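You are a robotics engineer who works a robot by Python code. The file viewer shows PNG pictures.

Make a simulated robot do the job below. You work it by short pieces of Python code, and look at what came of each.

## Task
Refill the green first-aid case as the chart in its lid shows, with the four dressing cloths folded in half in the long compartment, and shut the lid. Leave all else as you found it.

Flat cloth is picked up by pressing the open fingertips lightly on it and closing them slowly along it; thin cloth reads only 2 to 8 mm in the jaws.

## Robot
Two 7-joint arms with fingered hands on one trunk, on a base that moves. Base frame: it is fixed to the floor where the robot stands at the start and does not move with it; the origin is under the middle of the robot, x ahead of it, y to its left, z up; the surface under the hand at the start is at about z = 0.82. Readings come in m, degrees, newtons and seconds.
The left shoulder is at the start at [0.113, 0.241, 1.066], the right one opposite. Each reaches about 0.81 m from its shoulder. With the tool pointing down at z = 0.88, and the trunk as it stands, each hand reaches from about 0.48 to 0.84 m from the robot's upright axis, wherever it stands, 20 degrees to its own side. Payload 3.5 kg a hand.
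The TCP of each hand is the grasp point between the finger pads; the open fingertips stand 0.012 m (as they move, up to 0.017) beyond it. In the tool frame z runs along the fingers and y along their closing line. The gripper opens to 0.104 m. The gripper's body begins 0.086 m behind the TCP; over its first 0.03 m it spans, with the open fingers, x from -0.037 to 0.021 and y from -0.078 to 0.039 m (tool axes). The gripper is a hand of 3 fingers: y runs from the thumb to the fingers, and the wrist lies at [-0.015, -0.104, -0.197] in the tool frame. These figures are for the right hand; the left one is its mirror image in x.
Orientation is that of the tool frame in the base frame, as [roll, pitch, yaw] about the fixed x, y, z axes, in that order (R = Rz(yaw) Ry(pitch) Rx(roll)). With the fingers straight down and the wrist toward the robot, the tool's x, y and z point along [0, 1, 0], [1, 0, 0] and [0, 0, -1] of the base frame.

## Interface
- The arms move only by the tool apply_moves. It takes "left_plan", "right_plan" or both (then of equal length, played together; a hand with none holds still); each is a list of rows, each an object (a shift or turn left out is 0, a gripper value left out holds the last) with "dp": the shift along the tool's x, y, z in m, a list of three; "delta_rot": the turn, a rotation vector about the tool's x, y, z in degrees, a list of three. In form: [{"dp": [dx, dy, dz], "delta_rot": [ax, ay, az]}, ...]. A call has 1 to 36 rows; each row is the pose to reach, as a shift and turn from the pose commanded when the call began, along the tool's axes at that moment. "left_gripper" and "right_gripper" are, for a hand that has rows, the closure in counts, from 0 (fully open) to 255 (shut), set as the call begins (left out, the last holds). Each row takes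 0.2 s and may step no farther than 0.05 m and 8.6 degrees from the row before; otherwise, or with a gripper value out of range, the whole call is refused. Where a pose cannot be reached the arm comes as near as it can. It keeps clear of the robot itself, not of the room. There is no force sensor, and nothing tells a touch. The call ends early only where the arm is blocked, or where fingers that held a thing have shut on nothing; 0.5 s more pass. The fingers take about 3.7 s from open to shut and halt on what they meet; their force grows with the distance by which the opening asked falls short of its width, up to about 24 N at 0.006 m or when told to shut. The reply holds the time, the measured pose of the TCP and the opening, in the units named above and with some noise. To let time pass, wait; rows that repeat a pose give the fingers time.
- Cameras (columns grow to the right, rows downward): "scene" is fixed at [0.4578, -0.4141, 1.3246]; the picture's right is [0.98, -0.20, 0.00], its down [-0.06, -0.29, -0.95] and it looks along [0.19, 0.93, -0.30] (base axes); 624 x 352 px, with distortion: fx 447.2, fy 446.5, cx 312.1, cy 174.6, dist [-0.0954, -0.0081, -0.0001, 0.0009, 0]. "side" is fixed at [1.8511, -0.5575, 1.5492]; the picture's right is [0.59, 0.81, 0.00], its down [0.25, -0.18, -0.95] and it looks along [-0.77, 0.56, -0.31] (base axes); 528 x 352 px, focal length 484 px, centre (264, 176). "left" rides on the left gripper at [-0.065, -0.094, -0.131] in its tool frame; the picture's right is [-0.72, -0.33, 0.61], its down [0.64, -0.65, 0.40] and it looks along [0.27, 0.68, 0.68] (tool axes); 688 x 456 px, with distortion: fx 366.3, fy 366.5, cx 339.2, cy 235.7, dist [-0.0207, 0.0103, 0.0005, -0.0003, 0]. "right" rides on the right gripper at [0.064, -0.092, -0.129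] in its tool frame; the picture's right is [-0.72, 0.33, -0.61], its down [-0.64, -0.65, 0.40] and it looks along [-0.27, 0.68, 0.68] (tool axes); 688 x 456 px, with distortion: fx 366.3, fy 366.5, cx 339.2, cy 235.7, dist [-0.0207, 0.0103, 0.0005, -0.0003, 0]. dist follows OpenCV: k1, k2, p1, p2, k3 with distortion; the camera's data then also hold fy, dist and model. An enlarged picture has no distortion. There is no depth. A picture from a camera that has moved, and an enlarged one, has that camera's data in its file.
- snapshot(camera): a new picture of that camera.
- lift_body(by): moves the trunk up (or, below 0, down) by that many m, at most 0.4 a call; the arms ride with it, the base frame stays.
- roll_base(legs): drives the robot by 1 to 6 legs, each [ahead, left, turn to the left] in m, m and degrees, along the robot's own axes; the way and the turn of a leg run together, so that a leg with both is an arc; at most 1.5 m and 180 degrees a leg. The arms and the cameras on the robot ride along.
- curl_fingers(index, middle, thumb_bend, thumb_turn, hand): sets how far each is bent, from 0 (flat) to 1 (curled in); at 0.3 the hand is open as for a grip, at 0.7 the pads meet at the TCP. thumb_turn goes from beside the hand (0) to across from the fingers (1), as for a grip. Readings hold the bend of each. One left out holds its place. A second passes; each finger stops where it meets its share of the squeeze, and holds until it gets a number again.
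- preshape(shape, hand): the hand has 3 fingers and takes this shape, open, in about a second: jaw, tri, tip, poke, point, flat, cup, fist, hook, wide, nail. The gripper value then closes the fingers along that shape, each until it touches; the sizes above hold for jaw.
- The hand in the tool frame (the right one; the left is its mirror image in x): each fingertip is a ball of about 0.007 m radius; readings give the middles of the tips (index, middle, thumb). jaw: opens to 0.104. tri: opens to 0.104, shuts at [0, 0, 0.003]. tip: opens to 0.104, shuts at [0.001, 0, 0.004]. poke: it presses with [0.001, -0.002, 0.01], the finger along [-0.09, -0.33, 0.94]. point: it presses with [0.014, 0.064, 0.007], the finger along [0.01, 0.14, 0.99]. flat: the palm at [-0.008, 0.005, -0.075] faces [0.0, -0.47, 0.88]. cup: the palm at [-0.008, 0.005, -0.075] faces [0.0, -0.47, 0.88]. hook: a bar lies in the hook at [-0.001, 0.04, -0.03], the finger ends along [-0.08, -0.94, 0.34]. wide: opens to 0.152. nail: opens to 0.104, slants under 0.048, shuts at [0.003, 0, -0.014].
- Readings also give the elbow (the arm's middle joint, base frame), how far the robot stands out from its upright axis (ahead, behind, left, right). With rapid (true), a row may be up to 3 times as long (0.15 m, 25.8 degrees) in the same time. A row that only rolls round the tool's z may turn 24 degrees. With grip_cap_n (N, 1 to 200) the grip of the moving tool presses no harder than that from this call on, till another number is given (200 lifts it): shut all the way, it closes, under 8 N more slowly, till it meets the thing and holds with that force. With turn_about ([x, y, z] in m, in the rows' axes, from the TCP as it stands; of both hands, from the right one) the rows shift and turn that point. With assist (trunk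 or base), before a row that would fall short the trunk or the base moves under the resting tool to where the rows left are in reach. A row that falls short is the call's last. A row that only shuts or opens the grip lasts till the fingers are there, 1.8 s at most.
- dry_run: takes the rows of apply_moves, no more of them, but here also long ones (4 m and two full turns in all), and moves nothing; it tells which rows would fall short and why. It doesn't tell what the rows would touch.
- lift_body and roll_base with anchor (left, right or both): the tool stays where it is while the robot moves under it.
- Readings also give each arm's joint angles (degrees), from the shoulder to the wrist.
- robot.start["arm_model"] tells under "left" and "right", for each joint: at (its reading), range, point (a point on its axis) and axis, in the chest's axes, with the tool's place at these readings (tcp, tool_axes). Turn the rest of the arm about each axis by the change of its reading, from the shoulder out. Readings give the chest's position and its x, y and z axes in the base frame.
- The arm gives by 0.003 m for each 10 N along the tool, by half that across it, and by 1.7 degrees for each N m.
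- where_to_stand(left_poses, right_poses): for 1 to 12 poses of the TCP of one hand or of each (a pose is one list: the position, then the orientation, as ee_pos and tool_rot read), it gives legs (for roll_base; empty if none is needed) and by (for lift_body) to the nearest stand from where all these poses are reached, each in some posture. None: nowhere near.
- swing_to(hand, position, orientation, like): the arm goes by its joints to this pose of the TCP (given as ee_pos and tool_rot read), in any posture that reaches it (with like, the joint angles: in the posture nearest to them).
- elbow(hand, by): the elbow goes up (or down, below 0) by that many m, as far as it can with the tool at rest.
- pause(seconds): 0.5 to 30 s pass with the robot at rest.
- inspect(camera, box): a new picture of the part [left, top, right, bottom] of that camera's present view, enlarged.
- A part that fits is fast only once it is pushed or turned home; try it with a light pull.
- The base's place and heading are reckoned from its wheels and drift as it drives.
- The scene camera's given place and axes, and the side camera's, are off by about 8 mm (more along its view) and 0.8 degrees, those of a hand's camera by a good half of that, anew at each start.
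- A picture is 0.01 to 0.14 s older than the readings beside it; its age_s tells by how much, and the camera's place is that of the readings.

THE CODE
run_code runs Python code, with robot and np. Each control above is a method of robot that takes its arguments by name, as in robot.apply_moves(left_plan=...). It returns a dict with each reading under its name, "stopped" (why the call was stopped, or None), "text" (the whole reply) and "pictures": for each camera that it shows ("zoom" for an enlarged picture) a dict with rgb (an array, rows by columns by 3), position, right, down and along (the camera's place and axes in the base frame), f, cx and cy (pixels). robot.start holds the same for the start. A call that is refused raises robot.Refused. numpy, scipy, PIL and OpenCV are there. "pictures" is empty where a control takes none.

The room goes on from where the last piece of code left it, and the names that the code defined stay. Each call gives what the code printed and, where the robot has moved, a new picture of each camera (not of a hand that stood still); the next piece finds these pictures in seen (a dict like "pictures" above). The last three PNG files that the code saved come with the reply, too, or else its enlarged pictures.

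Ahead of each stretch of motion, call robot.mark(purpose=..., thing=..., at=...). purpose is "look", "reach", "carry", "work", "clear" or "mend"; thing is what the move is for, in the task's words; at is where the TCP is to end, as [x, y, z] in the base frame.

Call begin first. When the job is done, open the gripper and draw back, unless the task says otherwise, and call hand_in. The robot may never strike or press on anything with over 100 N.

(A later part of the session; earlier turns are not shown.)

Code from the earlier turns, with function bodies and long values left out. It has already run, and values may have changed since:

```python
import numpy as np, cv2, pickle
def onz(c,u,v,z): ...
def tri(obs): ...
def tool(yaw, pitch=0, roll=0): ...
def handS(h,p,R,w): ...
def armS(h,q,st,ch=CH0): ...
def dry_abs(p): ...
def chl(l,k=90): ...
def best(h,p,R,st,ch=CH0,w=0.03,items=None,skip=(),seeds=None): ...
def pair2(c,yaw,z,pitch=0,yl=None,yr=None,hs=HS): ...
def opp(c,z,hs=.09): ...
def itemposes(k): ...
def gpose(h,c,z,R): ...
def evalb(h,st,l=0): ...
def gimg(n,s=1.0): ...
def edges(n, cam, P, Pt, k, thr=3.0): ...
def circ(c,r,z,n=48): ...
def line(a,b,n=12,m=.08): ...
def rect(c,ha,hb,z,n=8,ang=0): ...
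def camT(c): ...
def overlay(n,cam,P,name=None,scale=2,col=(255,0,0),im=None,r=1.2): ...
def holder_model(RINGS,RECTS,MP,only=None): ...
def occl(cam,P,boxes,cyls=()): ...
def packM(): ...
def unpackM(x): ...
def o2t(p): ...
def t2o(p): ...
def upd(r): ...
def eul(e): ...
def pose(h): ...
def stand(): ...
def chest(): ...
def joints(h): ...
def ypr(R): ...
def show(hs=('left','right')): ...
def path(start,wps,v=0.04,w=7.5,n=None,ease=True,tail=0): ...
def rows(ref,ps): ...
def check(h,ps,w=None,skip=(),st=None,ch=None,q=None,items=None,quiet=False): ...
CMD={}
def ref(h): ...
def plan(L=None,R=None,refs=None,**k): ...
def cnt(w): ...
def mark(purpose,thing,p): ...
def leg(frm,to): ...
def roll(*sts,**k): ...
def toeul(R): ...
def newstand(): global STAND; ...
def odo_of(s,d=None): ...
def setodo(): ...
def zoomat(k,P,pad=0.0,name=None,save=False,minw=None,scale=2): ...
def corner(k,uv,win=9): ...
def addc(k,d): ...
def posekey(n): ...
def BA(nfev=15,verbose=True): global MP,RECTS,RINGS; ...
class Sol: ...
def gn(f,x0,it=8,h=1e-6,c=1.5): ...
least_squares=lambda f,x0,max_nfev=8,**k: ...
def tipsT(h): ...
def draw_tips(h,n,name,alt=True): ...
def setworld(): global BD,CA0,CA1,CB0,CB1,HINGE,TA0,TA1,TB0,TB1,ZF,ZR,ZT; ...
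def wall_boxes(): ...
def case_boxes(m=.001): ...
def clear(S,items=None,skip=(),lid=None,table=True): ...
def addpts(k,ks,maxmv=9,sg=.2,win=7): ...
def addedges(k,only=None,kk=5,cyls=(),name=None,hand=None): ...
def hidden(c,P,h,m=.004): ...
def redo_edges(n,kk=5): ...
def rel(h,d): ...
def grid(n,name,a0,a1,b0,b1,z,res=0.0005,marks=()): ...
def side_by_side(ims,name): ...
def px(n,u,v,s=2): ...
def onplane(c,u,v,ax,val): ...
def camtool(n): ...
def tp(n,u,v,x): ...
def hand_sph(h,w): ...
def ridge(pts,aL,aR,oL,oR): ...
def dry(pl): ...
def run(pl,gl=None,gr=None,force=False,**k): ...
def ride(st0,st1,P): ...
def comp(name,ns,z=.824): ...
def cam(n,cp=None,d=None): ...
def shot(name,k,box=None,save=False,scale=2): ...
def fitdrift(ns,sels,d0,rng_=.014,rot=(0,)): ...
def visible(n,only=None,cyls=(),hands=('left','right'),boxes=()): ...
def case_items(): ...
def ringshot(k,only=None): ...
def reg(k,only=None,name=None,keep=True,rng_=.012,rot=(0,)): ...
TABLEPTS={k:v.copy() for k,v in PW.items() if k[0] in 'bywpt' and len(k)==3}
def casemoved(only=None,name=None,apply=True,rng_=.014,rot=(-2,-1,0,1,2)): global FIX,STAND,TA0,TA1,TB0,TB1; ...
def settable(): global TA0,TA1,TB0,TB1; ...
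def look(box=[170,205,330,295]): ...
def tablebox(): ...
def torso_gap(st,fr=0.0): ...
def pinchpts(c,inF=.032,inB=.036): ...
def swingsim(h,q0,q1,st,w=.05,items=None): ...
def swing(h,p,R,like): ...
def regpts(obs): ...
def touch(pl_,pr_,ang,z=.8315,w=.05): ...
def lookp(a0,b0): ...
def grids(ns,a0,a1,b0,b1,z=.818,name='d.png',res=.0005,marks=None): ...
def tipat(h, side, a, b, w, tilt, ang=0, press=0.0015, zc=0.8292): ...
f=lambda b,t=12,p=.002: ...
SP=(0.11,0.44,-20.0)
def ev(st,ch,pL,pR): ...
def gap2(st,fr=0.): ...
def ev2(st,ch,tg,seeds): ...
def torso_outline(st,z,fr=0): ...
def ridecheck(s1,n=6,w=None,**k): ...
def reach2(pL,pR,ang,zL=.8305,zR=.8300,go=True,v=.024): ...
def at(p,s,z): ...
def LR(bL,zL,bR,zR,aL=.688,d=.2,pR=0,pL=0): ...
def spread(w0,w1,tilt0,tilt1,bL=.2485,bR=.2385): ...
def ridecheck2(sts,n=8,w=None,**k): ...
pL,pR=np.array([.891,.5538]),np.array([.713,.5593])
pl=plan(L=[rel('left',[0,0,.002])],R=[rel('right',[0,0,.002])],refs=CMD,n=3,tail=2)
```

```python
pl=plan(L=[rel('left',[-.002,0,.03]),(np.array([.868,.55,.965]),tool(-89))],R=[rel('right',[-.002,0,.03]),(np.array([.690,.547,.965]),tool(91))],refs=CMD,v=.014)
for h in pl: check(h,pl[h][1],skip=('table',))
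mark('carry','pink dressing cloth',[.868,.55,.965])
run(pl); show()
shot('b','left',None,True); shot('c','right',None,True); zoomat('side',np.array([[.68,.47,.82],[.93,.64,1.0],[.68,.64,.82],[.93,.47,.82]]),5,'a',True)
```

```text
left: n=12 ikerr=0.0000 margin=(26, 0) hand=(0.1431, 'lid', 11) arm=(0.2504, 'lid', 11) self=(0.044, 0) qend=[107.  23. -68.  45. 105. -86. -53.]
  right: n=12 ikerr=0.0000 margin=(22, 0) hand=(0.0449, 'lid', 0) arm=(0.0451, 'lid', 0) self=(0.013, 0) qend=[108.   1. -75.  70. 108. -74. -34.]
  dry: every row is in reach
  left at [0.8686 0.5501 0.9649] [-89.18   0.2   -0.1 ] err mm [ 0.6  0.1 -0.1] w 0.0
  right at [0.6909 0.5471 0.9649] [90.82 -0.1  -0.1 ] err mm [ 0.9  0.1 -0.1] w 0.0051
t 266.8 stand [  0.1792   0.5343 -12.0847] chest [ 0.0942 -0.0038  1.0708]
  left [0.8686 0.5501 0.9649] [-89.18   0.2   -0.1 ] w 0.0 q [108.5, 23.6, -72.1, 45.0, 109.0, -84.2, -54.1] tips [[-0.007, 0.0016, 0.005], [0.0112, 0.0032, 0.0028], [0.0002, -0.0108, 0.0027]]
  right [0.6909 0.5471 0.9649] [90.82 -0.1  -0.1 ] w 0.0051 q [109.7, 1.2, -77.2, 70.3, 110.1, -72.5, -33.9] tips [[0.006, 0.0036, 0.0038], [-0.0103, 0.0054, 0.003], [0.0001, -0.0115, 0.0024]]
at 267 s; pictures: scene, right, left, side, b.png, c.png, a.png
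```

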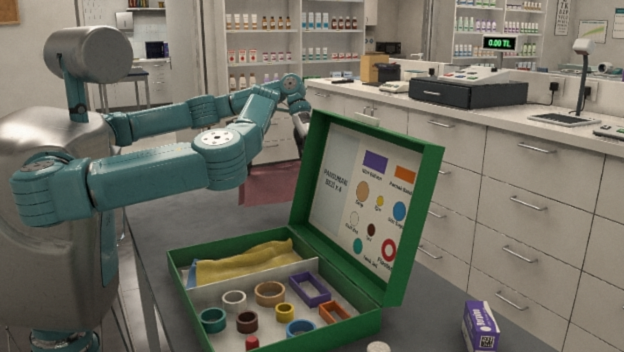

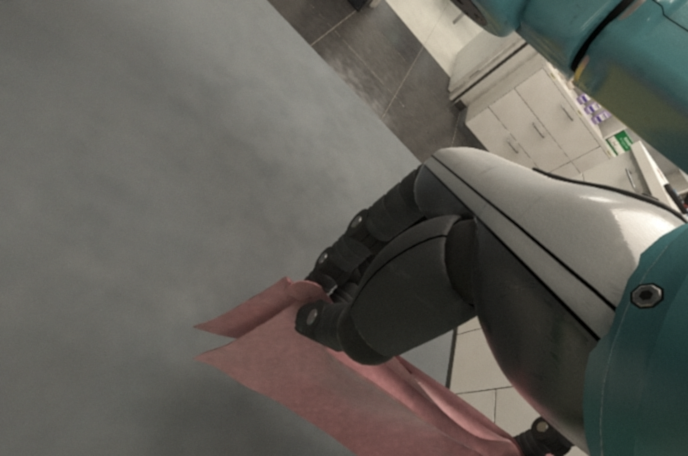

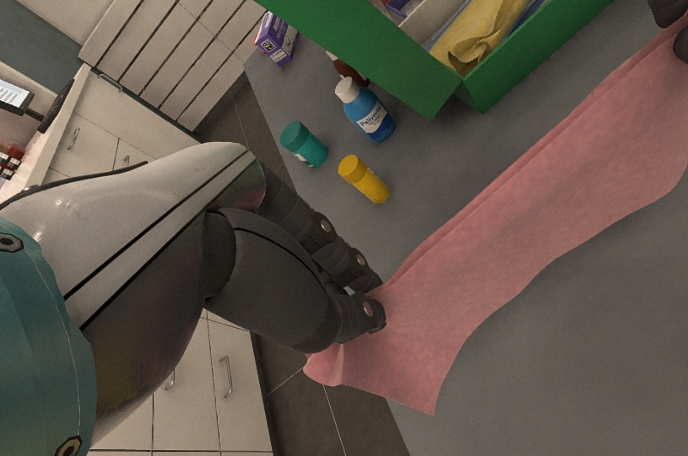

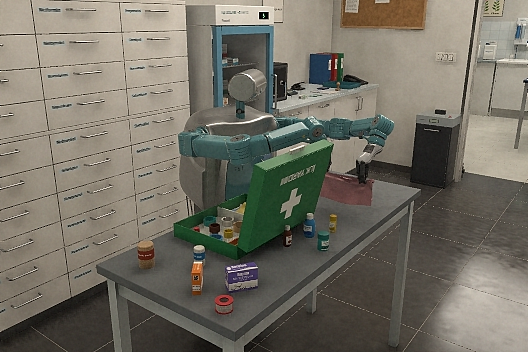

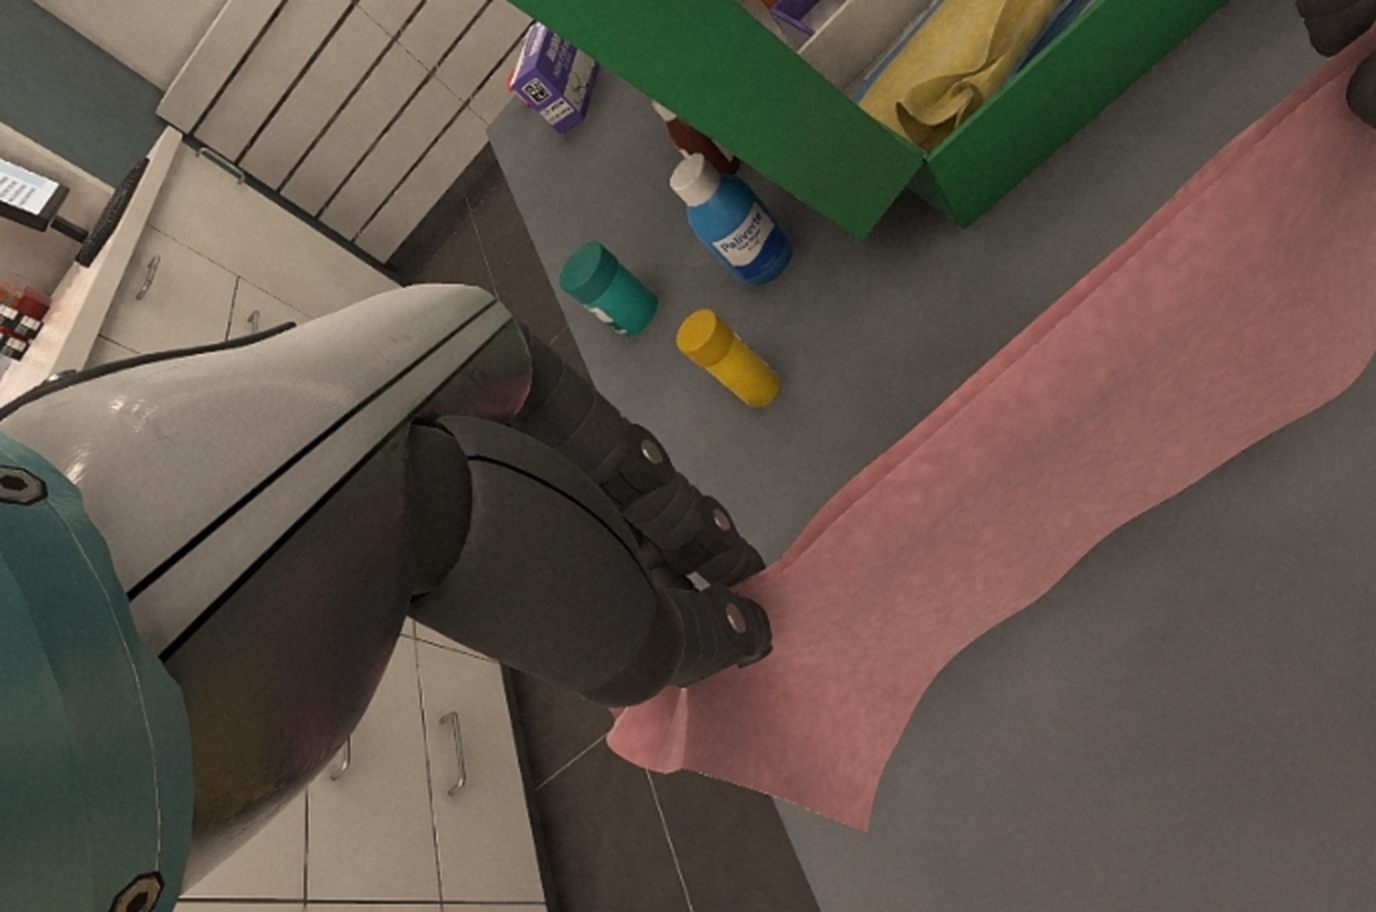

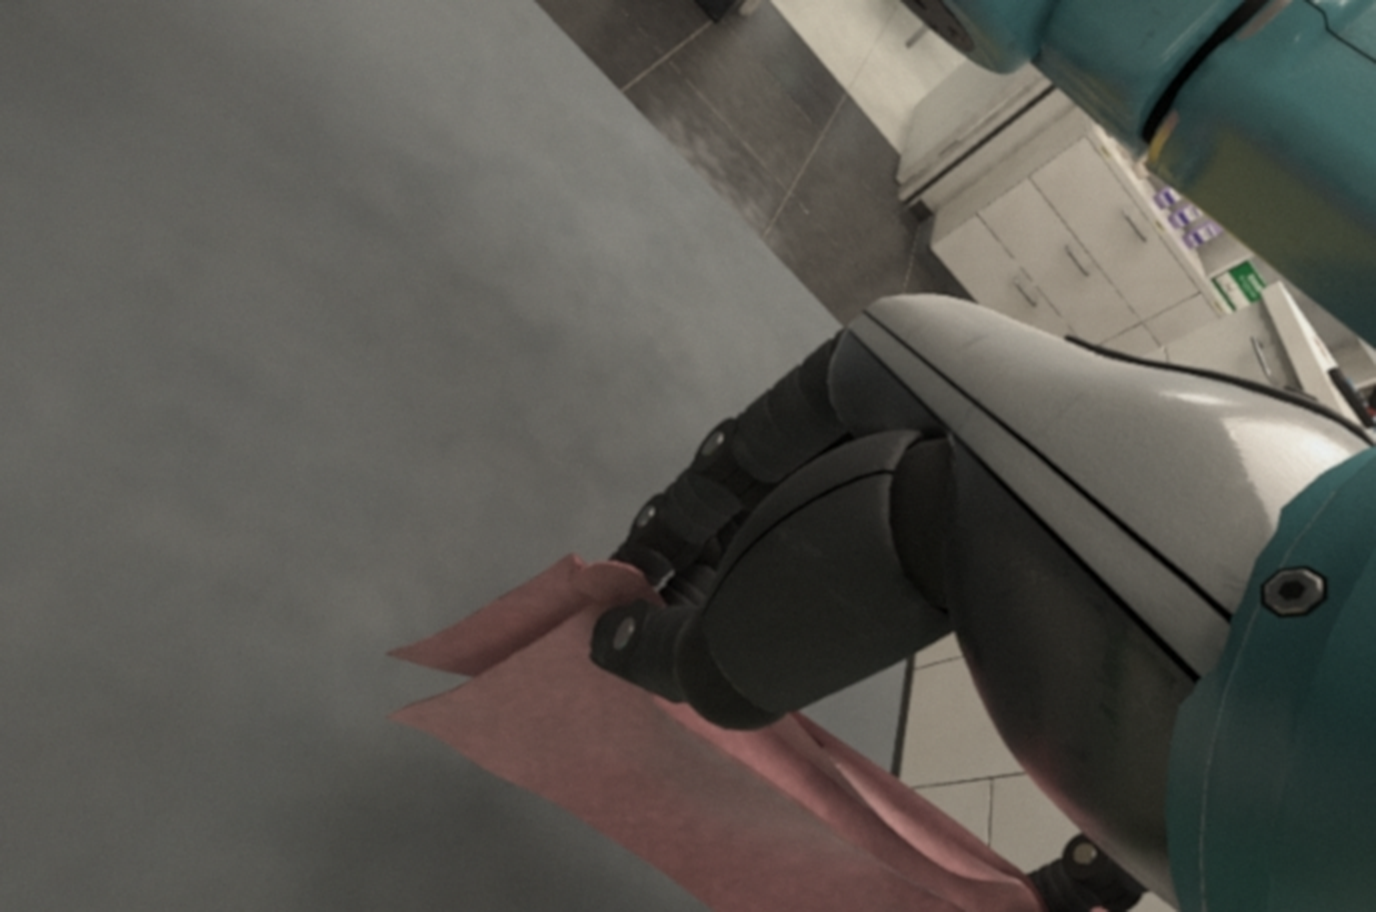

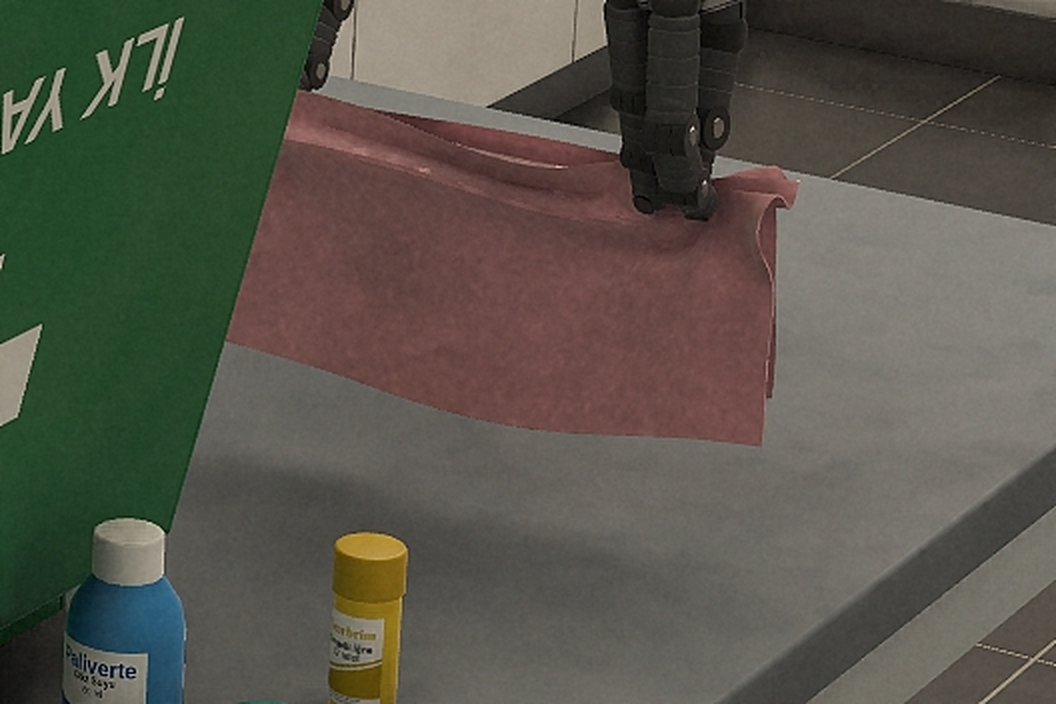

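```python
shot('it2','left',[230,20,510,206])
print('far +b',tri([px('b',868,830),px('a',770,398)]))
print('far -b',onplane(*px('a',762,445),0,.902),onplane(*px('a',762,445),1,.54))
zoomat('scene',np.array([[.65,.55,.82],[.8,.55,.98]]),5,'s',True)
for p in [(388,654),(391,717)]: print([onz(*px('c',*p),z).round(3) for z in(.88,.865,.85)])
```

```text
far +b (array([0.8934, 0.5905, 0.8717]), [0.0002, 0.0002])
far -b [0.902  0.5676 0.8621] [0.9142 0.54   0.8738]
[array([0.658, 0.532, 0.88 ]), array([0.66 , 0.537, 0.865]), array([0.662, 0.543, 0.85 ])]
[array([0.669, 0.517, 0.88 ]), array([0.672, 0.522, 0.865]), array([0.675, 0.527, 0.85 ])]
at 267 s; pictures: s.png
```

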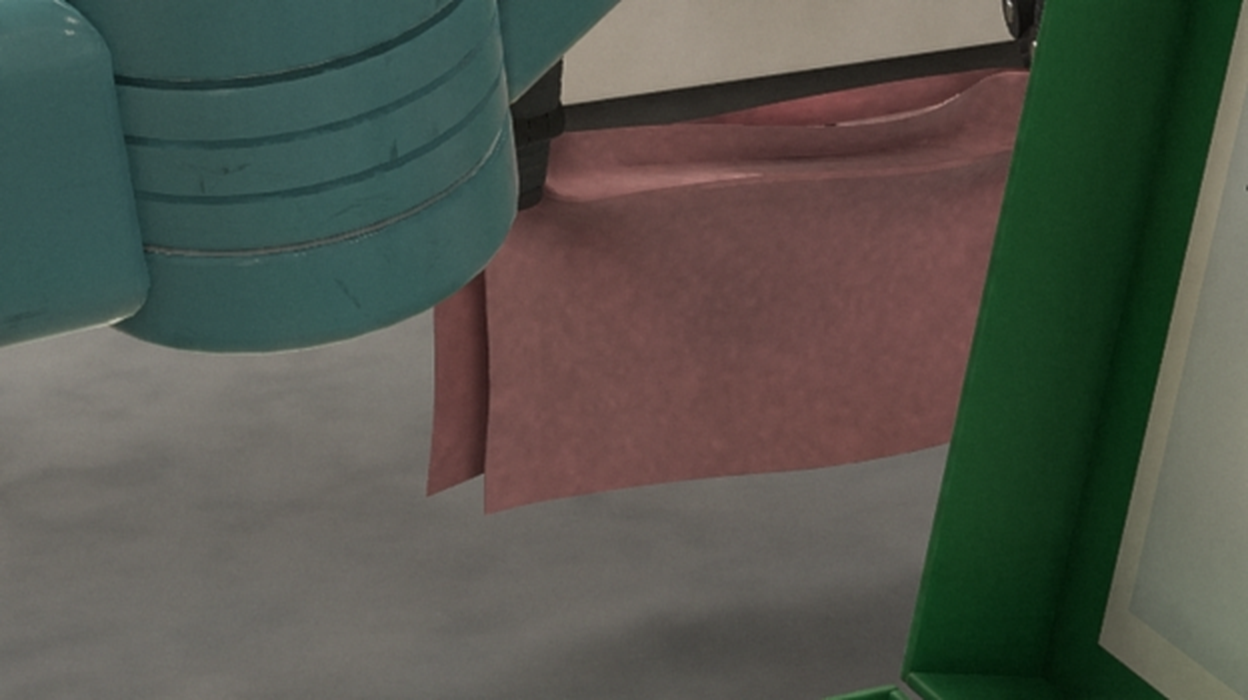

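```python
print(tri([px('c',388,654),px('s',427,496)]),tri([px('c',391,717),px('s',485,514)]))
print([onz(*px('b',*p),.872).round(3) for p in [(930,690),(1035,600),(1115,530),(1350,385)]])
```

```text
(array([0.6585, 0.5347, 0.8721]), [0.0006, 0.0006]) (array([0.6707, 0.521 , 0.8693]), [0.0008, 0.0008])
[array([0.854, 0.566, 0.872]), array([0.812, 0.561, 0.872]), array([0.782, 0.558, 0.872]), array([0.715, 0.562, 0.872])]
at 267 s; pictures: none, as the robot has not moved
```

```python
st=stand()
tL=(np.array([.664,.31,.985]),tool(-90)); tR=(np.array([.486,.315,.985]),tool(90))
cL=ride(SP,st,tL); cR=ride(SP,st,tR); print(cL[0],cR[0])
pl=plan(L=[cL],R=[cR],refs=CMD,v=.022); qq={}
for h in pl: qq[h]=check(h,pl[h][1],skip=('table',))
via=(0.125,0.50,-17)
for h,u in(('left',cL),('right',cR)):
    r=[]
    for a_,b_ in((st,via),(via,SP)):
        for s in np.linspace(0,1,8):
            s_=tuple(np.array(a_)*(1-s)+np.array(b_)*s); p,R=ride(st,s_,u); r.append(min(clear(handS(h,p,R,0.)),clear(armS(h,qq[h],s_,chest())[0])))
    r2=[]
    for s in np.linspace(0,1,12):
        s_=tuple(np.array(st)*(1-s)+np.array(SP)*s); p,R=ride(st,s_,u); r2.append(min(clear(handS(h,p,R,0.)),clear(armS(h,qq[h],s_,chest())[0])))
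    print(h,min(r),'direct',min(r2))
def LP(bL,bR,z,pL=0,pR=0): return (np.array([.664,bL,z]),tool(-90,pL)),(np.array([.664-np.sqrt(.178**2-(bL-bR)**2),bR,z]),tool(90,pR))
WP=[LP(.25,.27,.975),LP(.215,.245,.95),LP(.215,.245,.922),LP(.25,.268,.908,8,-6),LP(.29,.295,.892,18,-15),LP(.318,.318,.877,27,-22),LP(.328,.328,.868,30,-25)]
for i,h in enumerate(('left','right')):
    ps=path((tL,tR)[i],[w[i] for w in WP],v=.012); check(h,ps,w=0.,skip=('table',),st=SP,q=qq[h]); print(clear(handS(h,*ps[-1],.024)))
```

```text
[0.7458 0.4818 0.985 ] [0.5688 0.4623 0.985 ]
  left: n=9 ikerr=0.0000 margin=(32, 0) hand=(0.0728, 'lid', 8) arm=(0.1871, 'lid', 8) self=(0.055, 0) qend=[109.  33. -73.  90. 101. -72. -12.]
  right: n=9 ikerr=0.0000 margin=(26, 0) hand=(0.0691, 'lid', 0) arm=(0.0788, 'lid', 0) self=(0.018, 0) qend=[108.  24. -71. 108. 114. -75. -24.]
left (0.0446, 'lid') direct (0.0307, 'lid')
right (0.1067, 'case') direct (0.1067, 'case')
  left: n=24 ikerr=0.0000 margin=(40, 8) hand=(0.0035, 'case', 23) arm=(0.059, 'lid', 14) self=(0.042, 8) qend=[ 72.  50. -61. 104. 106. -38. -39.]
(-0.0057, 'case')
  right: n=20 ikerr=0.0000 margin=(32, 10) hand=(0.0054, 'case', 19) arm=(0.1477, 'case', 13) self=(0.028, 19) qend=[107.   9. -87. 106.  95. -81. -13.]
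(-0.0034, 'case')
at 267 s; pictures: none, as the robot has not moved
```

```python
mark('carry','pink dressing cloth',tL[0])
run(pl); roll(SP); newstand(); reg('left'); show()
shot('b','left',None,True); zoomat('scene',np.array([[.45,.2,.82],[.75,.37,1.0],[.45,.37,.82],[.75,.2,.82]]),10,'a',True)
```

```text
dry: every row is in reach
  left at [0.7466 0.4824 0.985 ] [-82.28  -0.2    0.  ] err mm [0.8 0.6 0. ] w 0.0
  right at [0.5695 0.4628 0.9846] [97.92 -0.1   0.3 ] err mm [ 0.6  0.6 -0.4] w 0.0051
[[-0.0405, -0.1099, -7.92]] -> [  0.1084   0.4331 -19.7847]
p44 left 679 hand shift mm [-0.7  0.9  0. ] deg -0.06 med px 0.13
t 271.3 stand [  0.1078   0.4346 -19.8464] chest [0.0935 0.0019 1.0719]
  left [0.6643 0.3112 0.985 ] [-90.15  -0.1    0.  ] w 0.0 q [110.7, 33.5, -76.4, 89.8, 102.9, -70.7, -12.8] tips [[-0.007, 0.0016, 0.005], [0.0112, 0.0032, 0.0028], [0.0002, -0.0108, 0.0027]]
  right [0.4862 0.3158 0.9849] [90.05 -0.1   0.2 ] w 0.0051 q [109.0, 24.1, -72.3, 107.7, 114.8, -73.5, -24.3] tips [[0.006, 0.0036, 0.0038], [-0.0103, 0.0054, 0.003], [0.0001, -0.0115, 0.0024]]
at 272 s; pictures: scene, right, left, side, b.png, a.png
```

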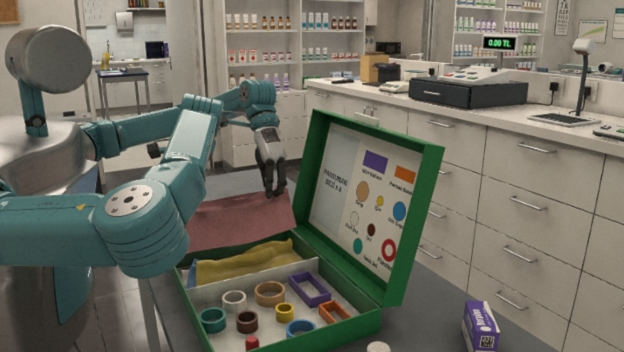

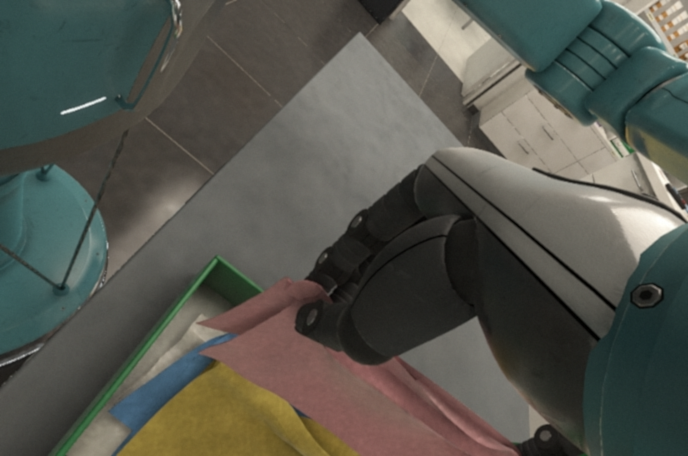

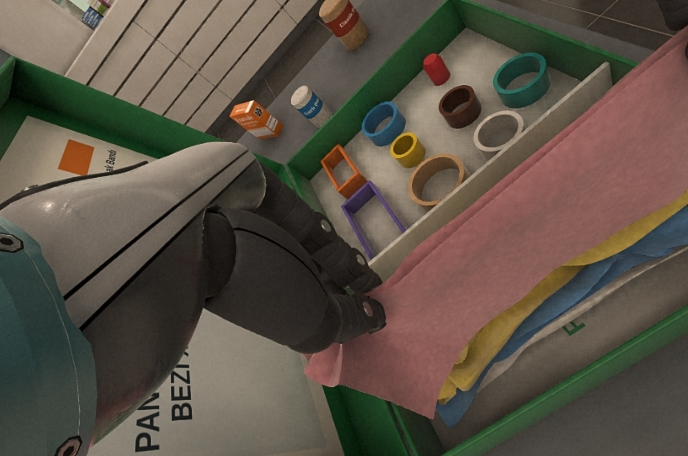

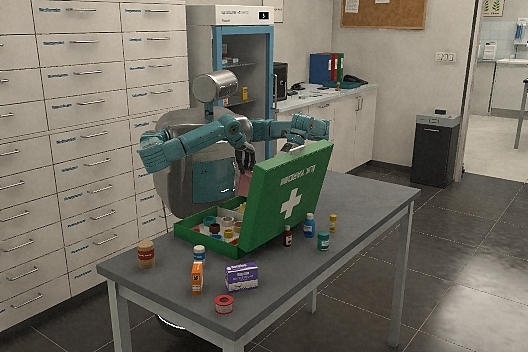

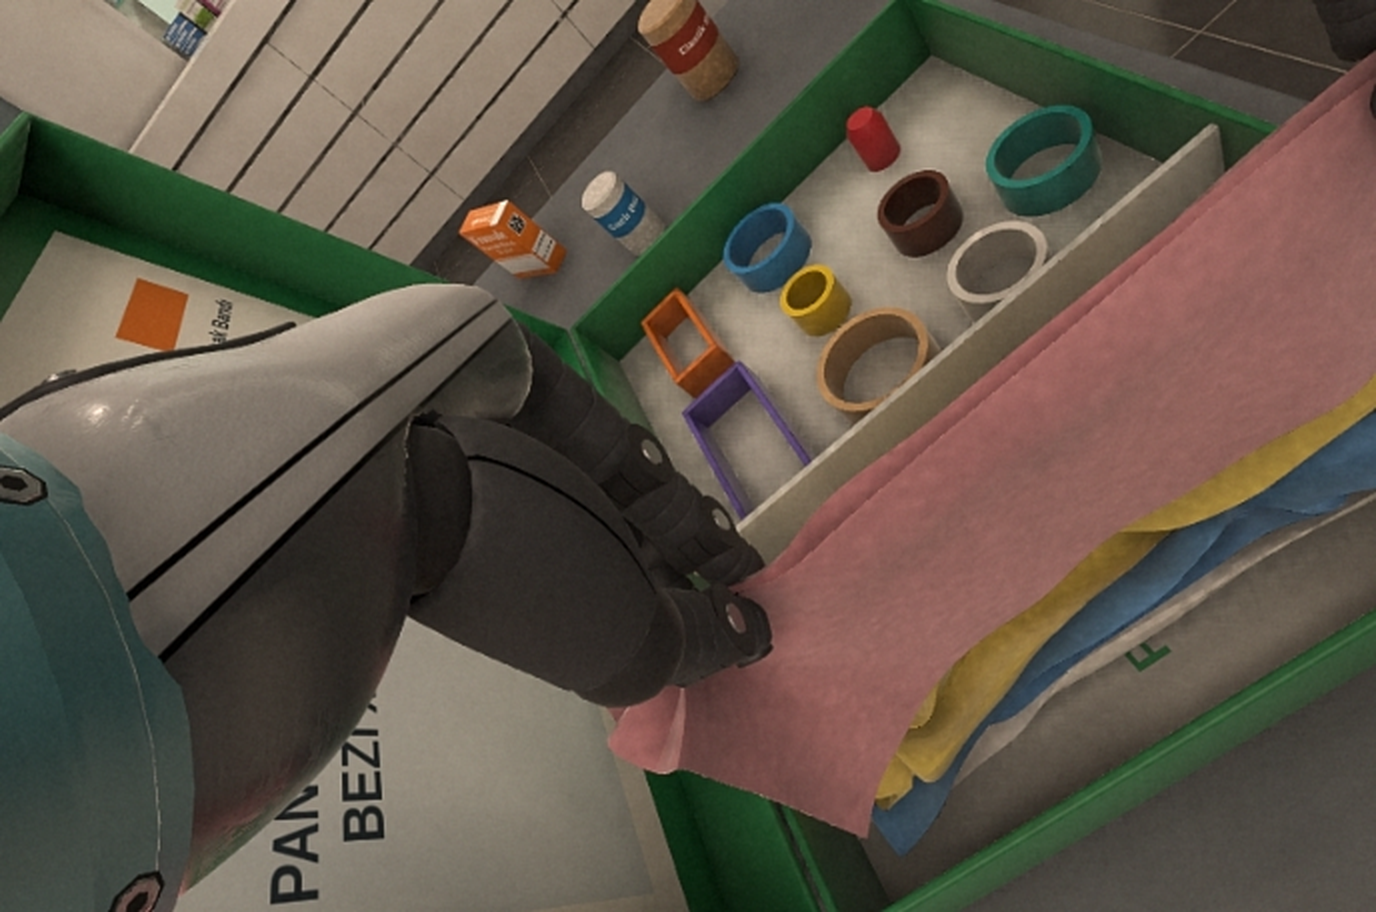

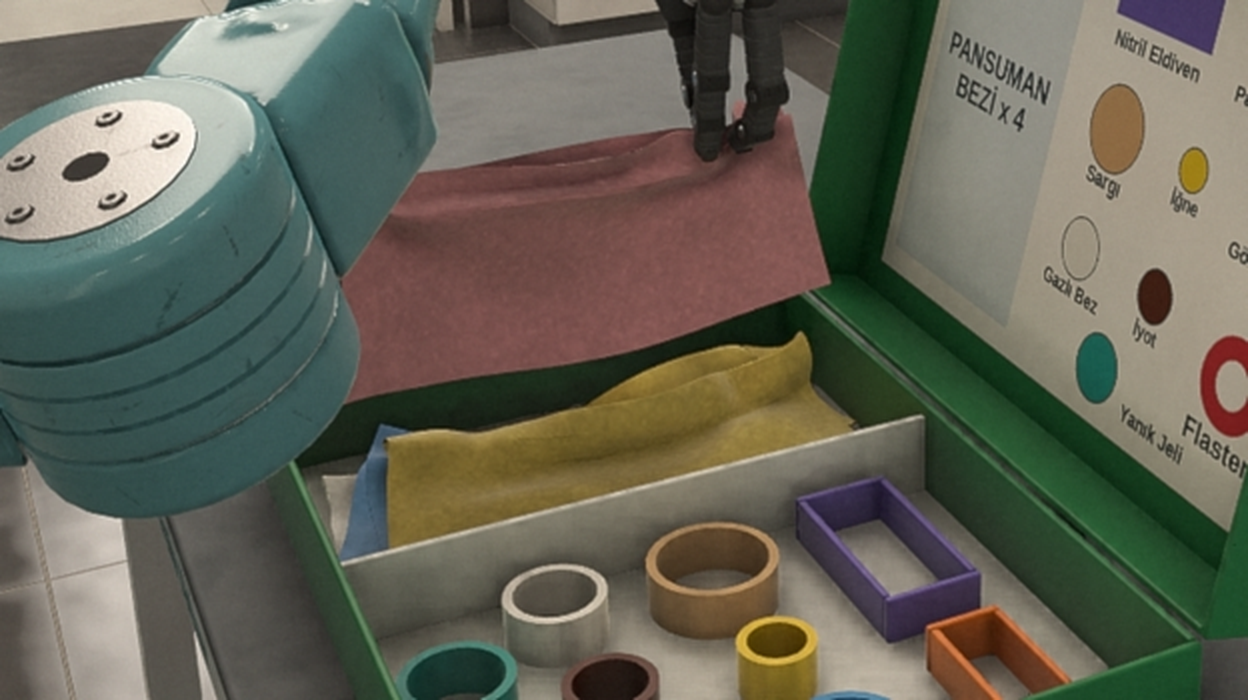

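```python
for b_ in(.29,.30,.31,.32,.33): print((onplane(*px('a',830,283),1,b_)-pose('left')[0]).round(3))
```

```text
[ 0.049 -0.021 -0.087]
[ 0.054 -0.011 -0.092]
[ 0.059 -0.001 -0.097]
[ 0.063  0.009 -0.102]
[ 0.068  0.019 -0.107]
at 272 s; pictures: none, as the robot has not moved
```

```python
def LP(bL,bR,z,pL=0,pR=0,aL=.662): return (np.array([aL,bL,z]),tool(-90,pL)),(np.array([aL-np.sqrt(.178**2-(bL-bR)**2),bR,z]),tool(90,pR))
WP=[LP(.22,.24,.982),LP(.162,.192,.968),LP(.156,.188,.948),LP(.178,.203,.932),LP(.218,.232,.918,4,-3),LP(.262,.268,.902,10,-8)]
pl=plan(L=[w[0] for w in WP],R=[w[1] for w in WP],v=.015)
for h in pl: check(h,pl[h][1],skip=('table',))
mark('work','pink dressing cloth',WP[-1][0][0])
run(pl); show()
shot('b','left',None,True); shot('c','right',None,True); zoomat('scene',np.array([[.45,.15,.82],[.75,.37,.92],[.45,.37,.82],[.75,.15,.82]]),5,'a',True)
```

```text
left: n=21 ikerr=0.0000 margin=(27, 11) hand=(0.0442, 'case', 17) arm=(0.0603, 'lid', 18) self=(0.02, 10) qend=[ 96.  32. -74.  93.  93. -55. -14.]
  right: n=21 ikerr=0.0000 margin=(31, 18) hand=(0.0393, 'case', 20) arm=(0.1503, 'case', 20) self=(0.055, 0) qend=[101.  29. -77. 113. 104. -76. -27.]
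  dry: every row is in reach
  left at [0.6619 0.2619 0.9018] [-89.85  10.     0.  ] err mm [-0.1 -0.1 -0.2] w 0.0
  right at [0.4841 0.268  0.9016] [90.05 -7.8  -0.1 ] err mm [ 0.   0.  -0.4] w 0.0051
t 276.9 stand [  0.1077   0.4344 -19.8464] chest [0.0937 0.002  1.0716]
  left [0.6619 0.2619 0.9018] [-89.85  10.     0.  ] w 0.0 q [97.9, 32.8, -77.8, 92.8, 94.5, -52.5, -13.7] tips [[-0.007, 0.0016, 0.005], [0.0112, 0.0032, 0.0028], [0.0002, -0.0108, 0.0027]]
  right [0.4841 0.268  0.9016] [90.05 -7.8  -0.1 ] w 0.0051 q [101.9, 29.6, -77.7, 112.8, 104.8, -74.8, -27.5] tips [[0.006, 0.0036, 0.0038], [-0.0103, 0.0054, 0.003], [0.0001, -0.0115, 0.0024]]
at 277 s; pictures: scene, right, left, side, b.png, c.png, a.png
```

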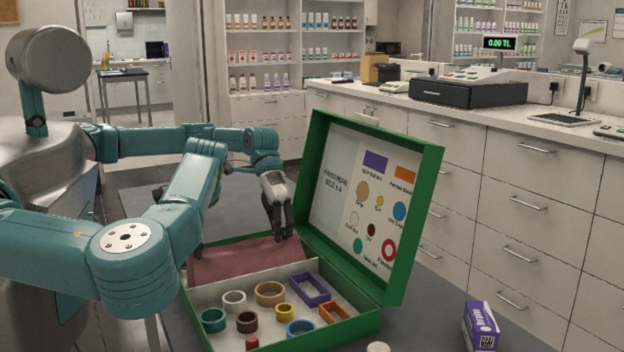

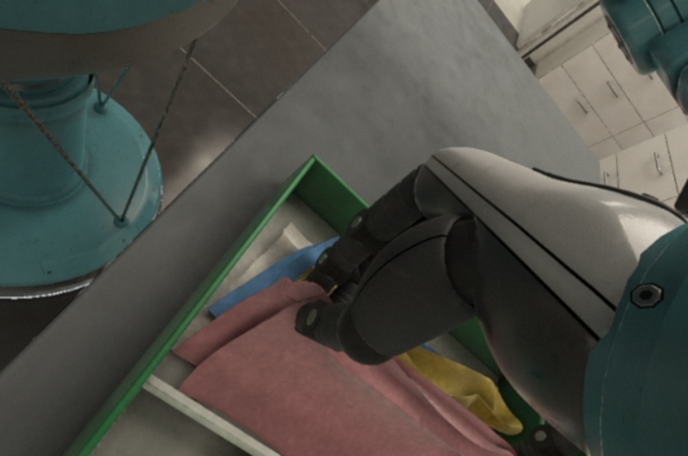

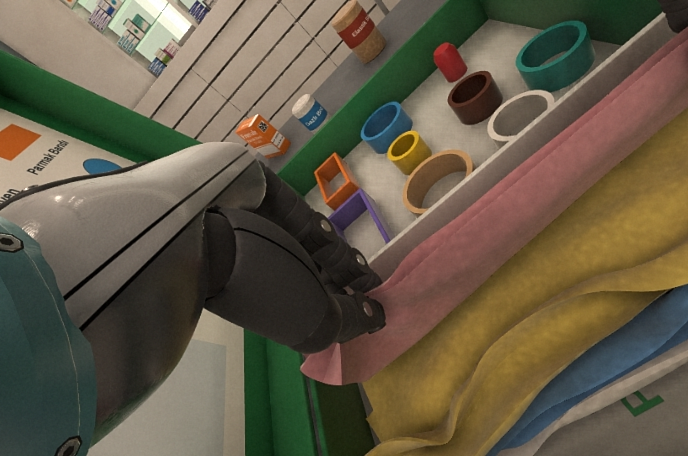

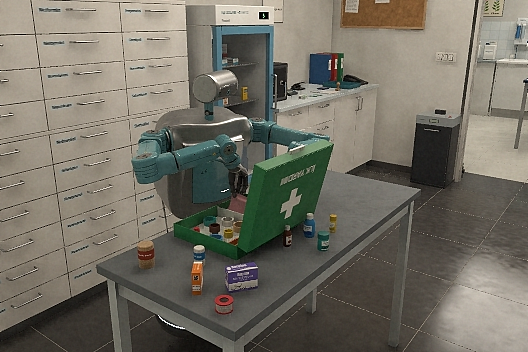

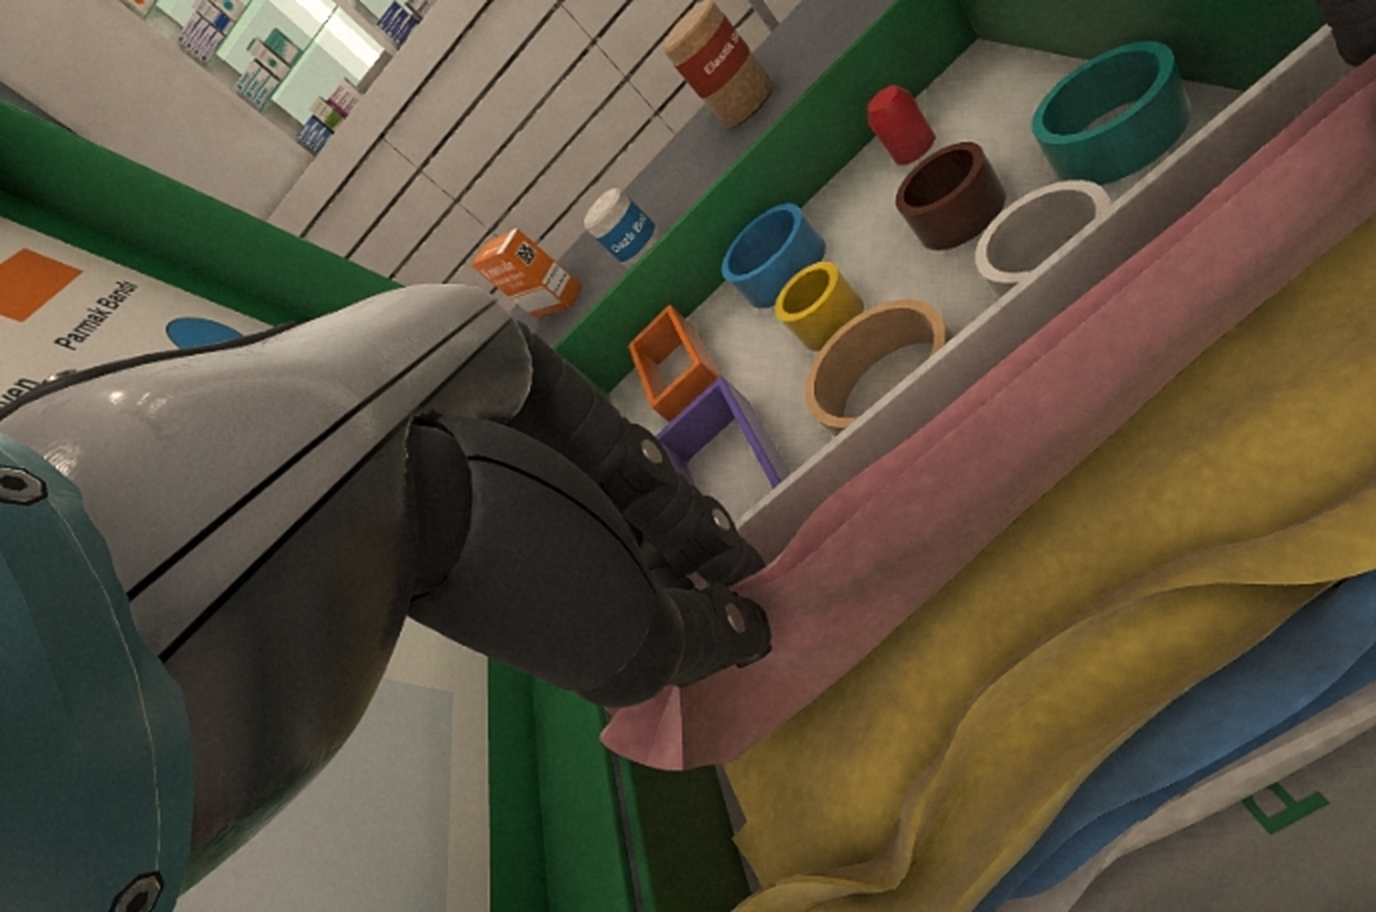

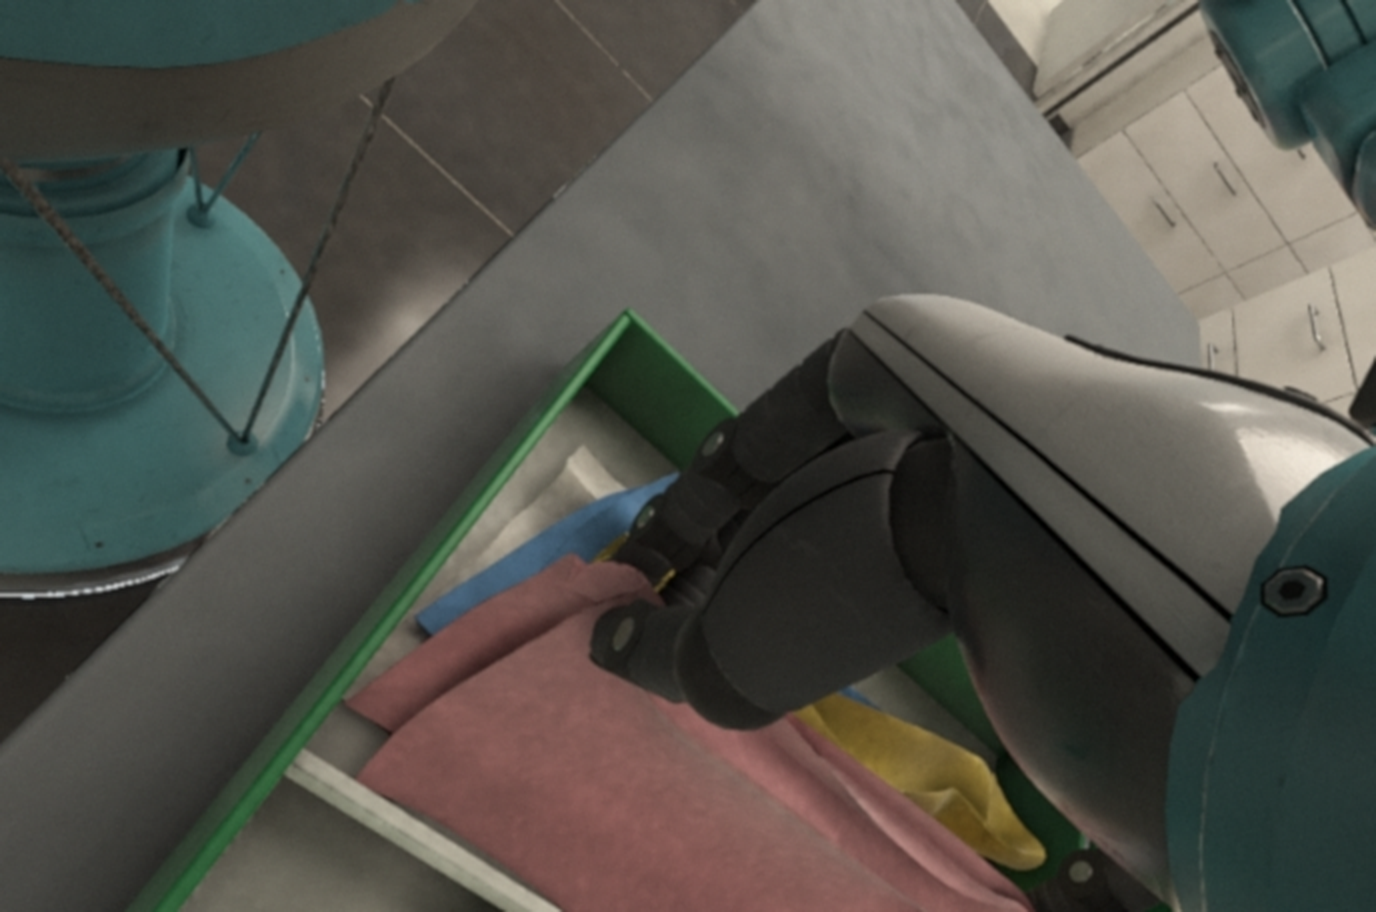

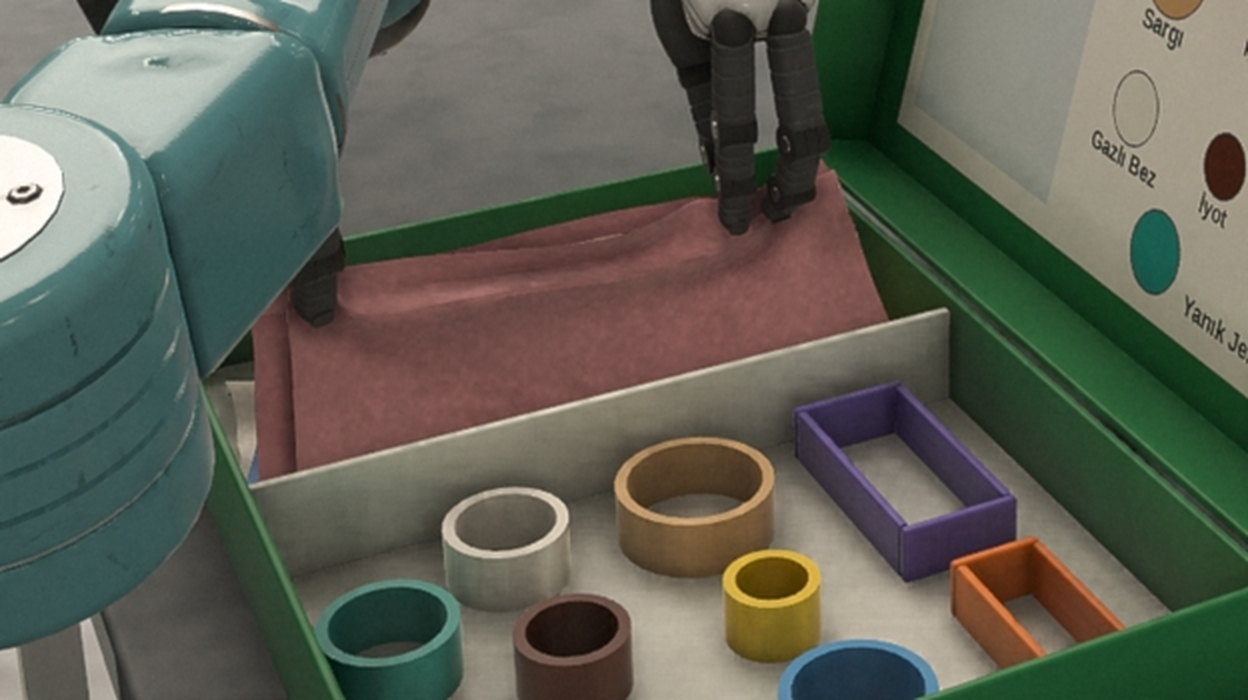

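```python
WP=[LP(.292,.294,.889,16,-13),LP(.314,.314,.878,22,-18),LP(.323,.323,.871,24,-20)]
pl=plan(L=[w[0] for w in WP],R=[w[1] for w in WP],refs=CMD,v=.011)
for h in pl: check(h,pl[h][1],skip=('table',)); print(clear(handS(h,*pl[h][1][-1],.022)))
run(pl); show()
shot('b','left',None,True); shot('c','right',None,True); zoomat('scene',np.array([[.45,.15,.82],[.75,.37,.92],[.45,.37,.82],[.75,.15,.82]]),5,'a',True)
```

```text
left: n=8 ikerr=0.0000 margin=(41, 5) hand=(0.0118, 'case', 7) arm=(0.064, 'lid', 0) self=(0.07, 0) qend=[ 81.  49. -69. 103. 102. -39. -31.]
(0.0012, 'case')
  right: n=8 ikerr=0.0000 margin=(31, 0) hand=(0.011, 'case', 7) arm=(0.1502, 'case', 2) self=(0.036, 7) qend=[106.  13. -86. 108.  96. -77. -15.]
(0.0051, 'case')
  dry: every row is in reach
  left at [0.6616 0.3235 0.8715] [-90.05  24.     0.1 ] err mm [-0.4  0.5  0.5] w 0.0
  right at [0.4836 0.3227 0.871 ] [ 90.05 -19.9   -0.2 ] err mm [-0.4 -0.3  0. ] w 0.0028
t 279.2 stand [  0.1077   0.4344 -19.8464] chest [0.0936 0.002  1.0717]
  left [0.6616 0.3235 0.8715] [-90.05  24.     0.1 ] w 0.0 q [83.3, 49.5, -71.9, 103.7, 103.7, -37.9, -31.3] tips [[-0.007, 0.0016, 0.005], [0.0112, 0.0032, 0.0028], [0.0002, -0.0108, 0.0027]]
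  right [0.4836 0.3227 0.871 ] [ 90.05 -19.9   -0.2 ] w 0.0028 q [106.1, 13.4, -86.2, 108.6, 96.4, -76.9, -15.0] tips [[0.006, 0.0036, 0.0038], [-0.0107, 0.0048, 0.0044], [0.0001, -0.0115, 0.0024]]
at 279 s; pictures: scene, right, left, side, b.png, c.png, a.png
```

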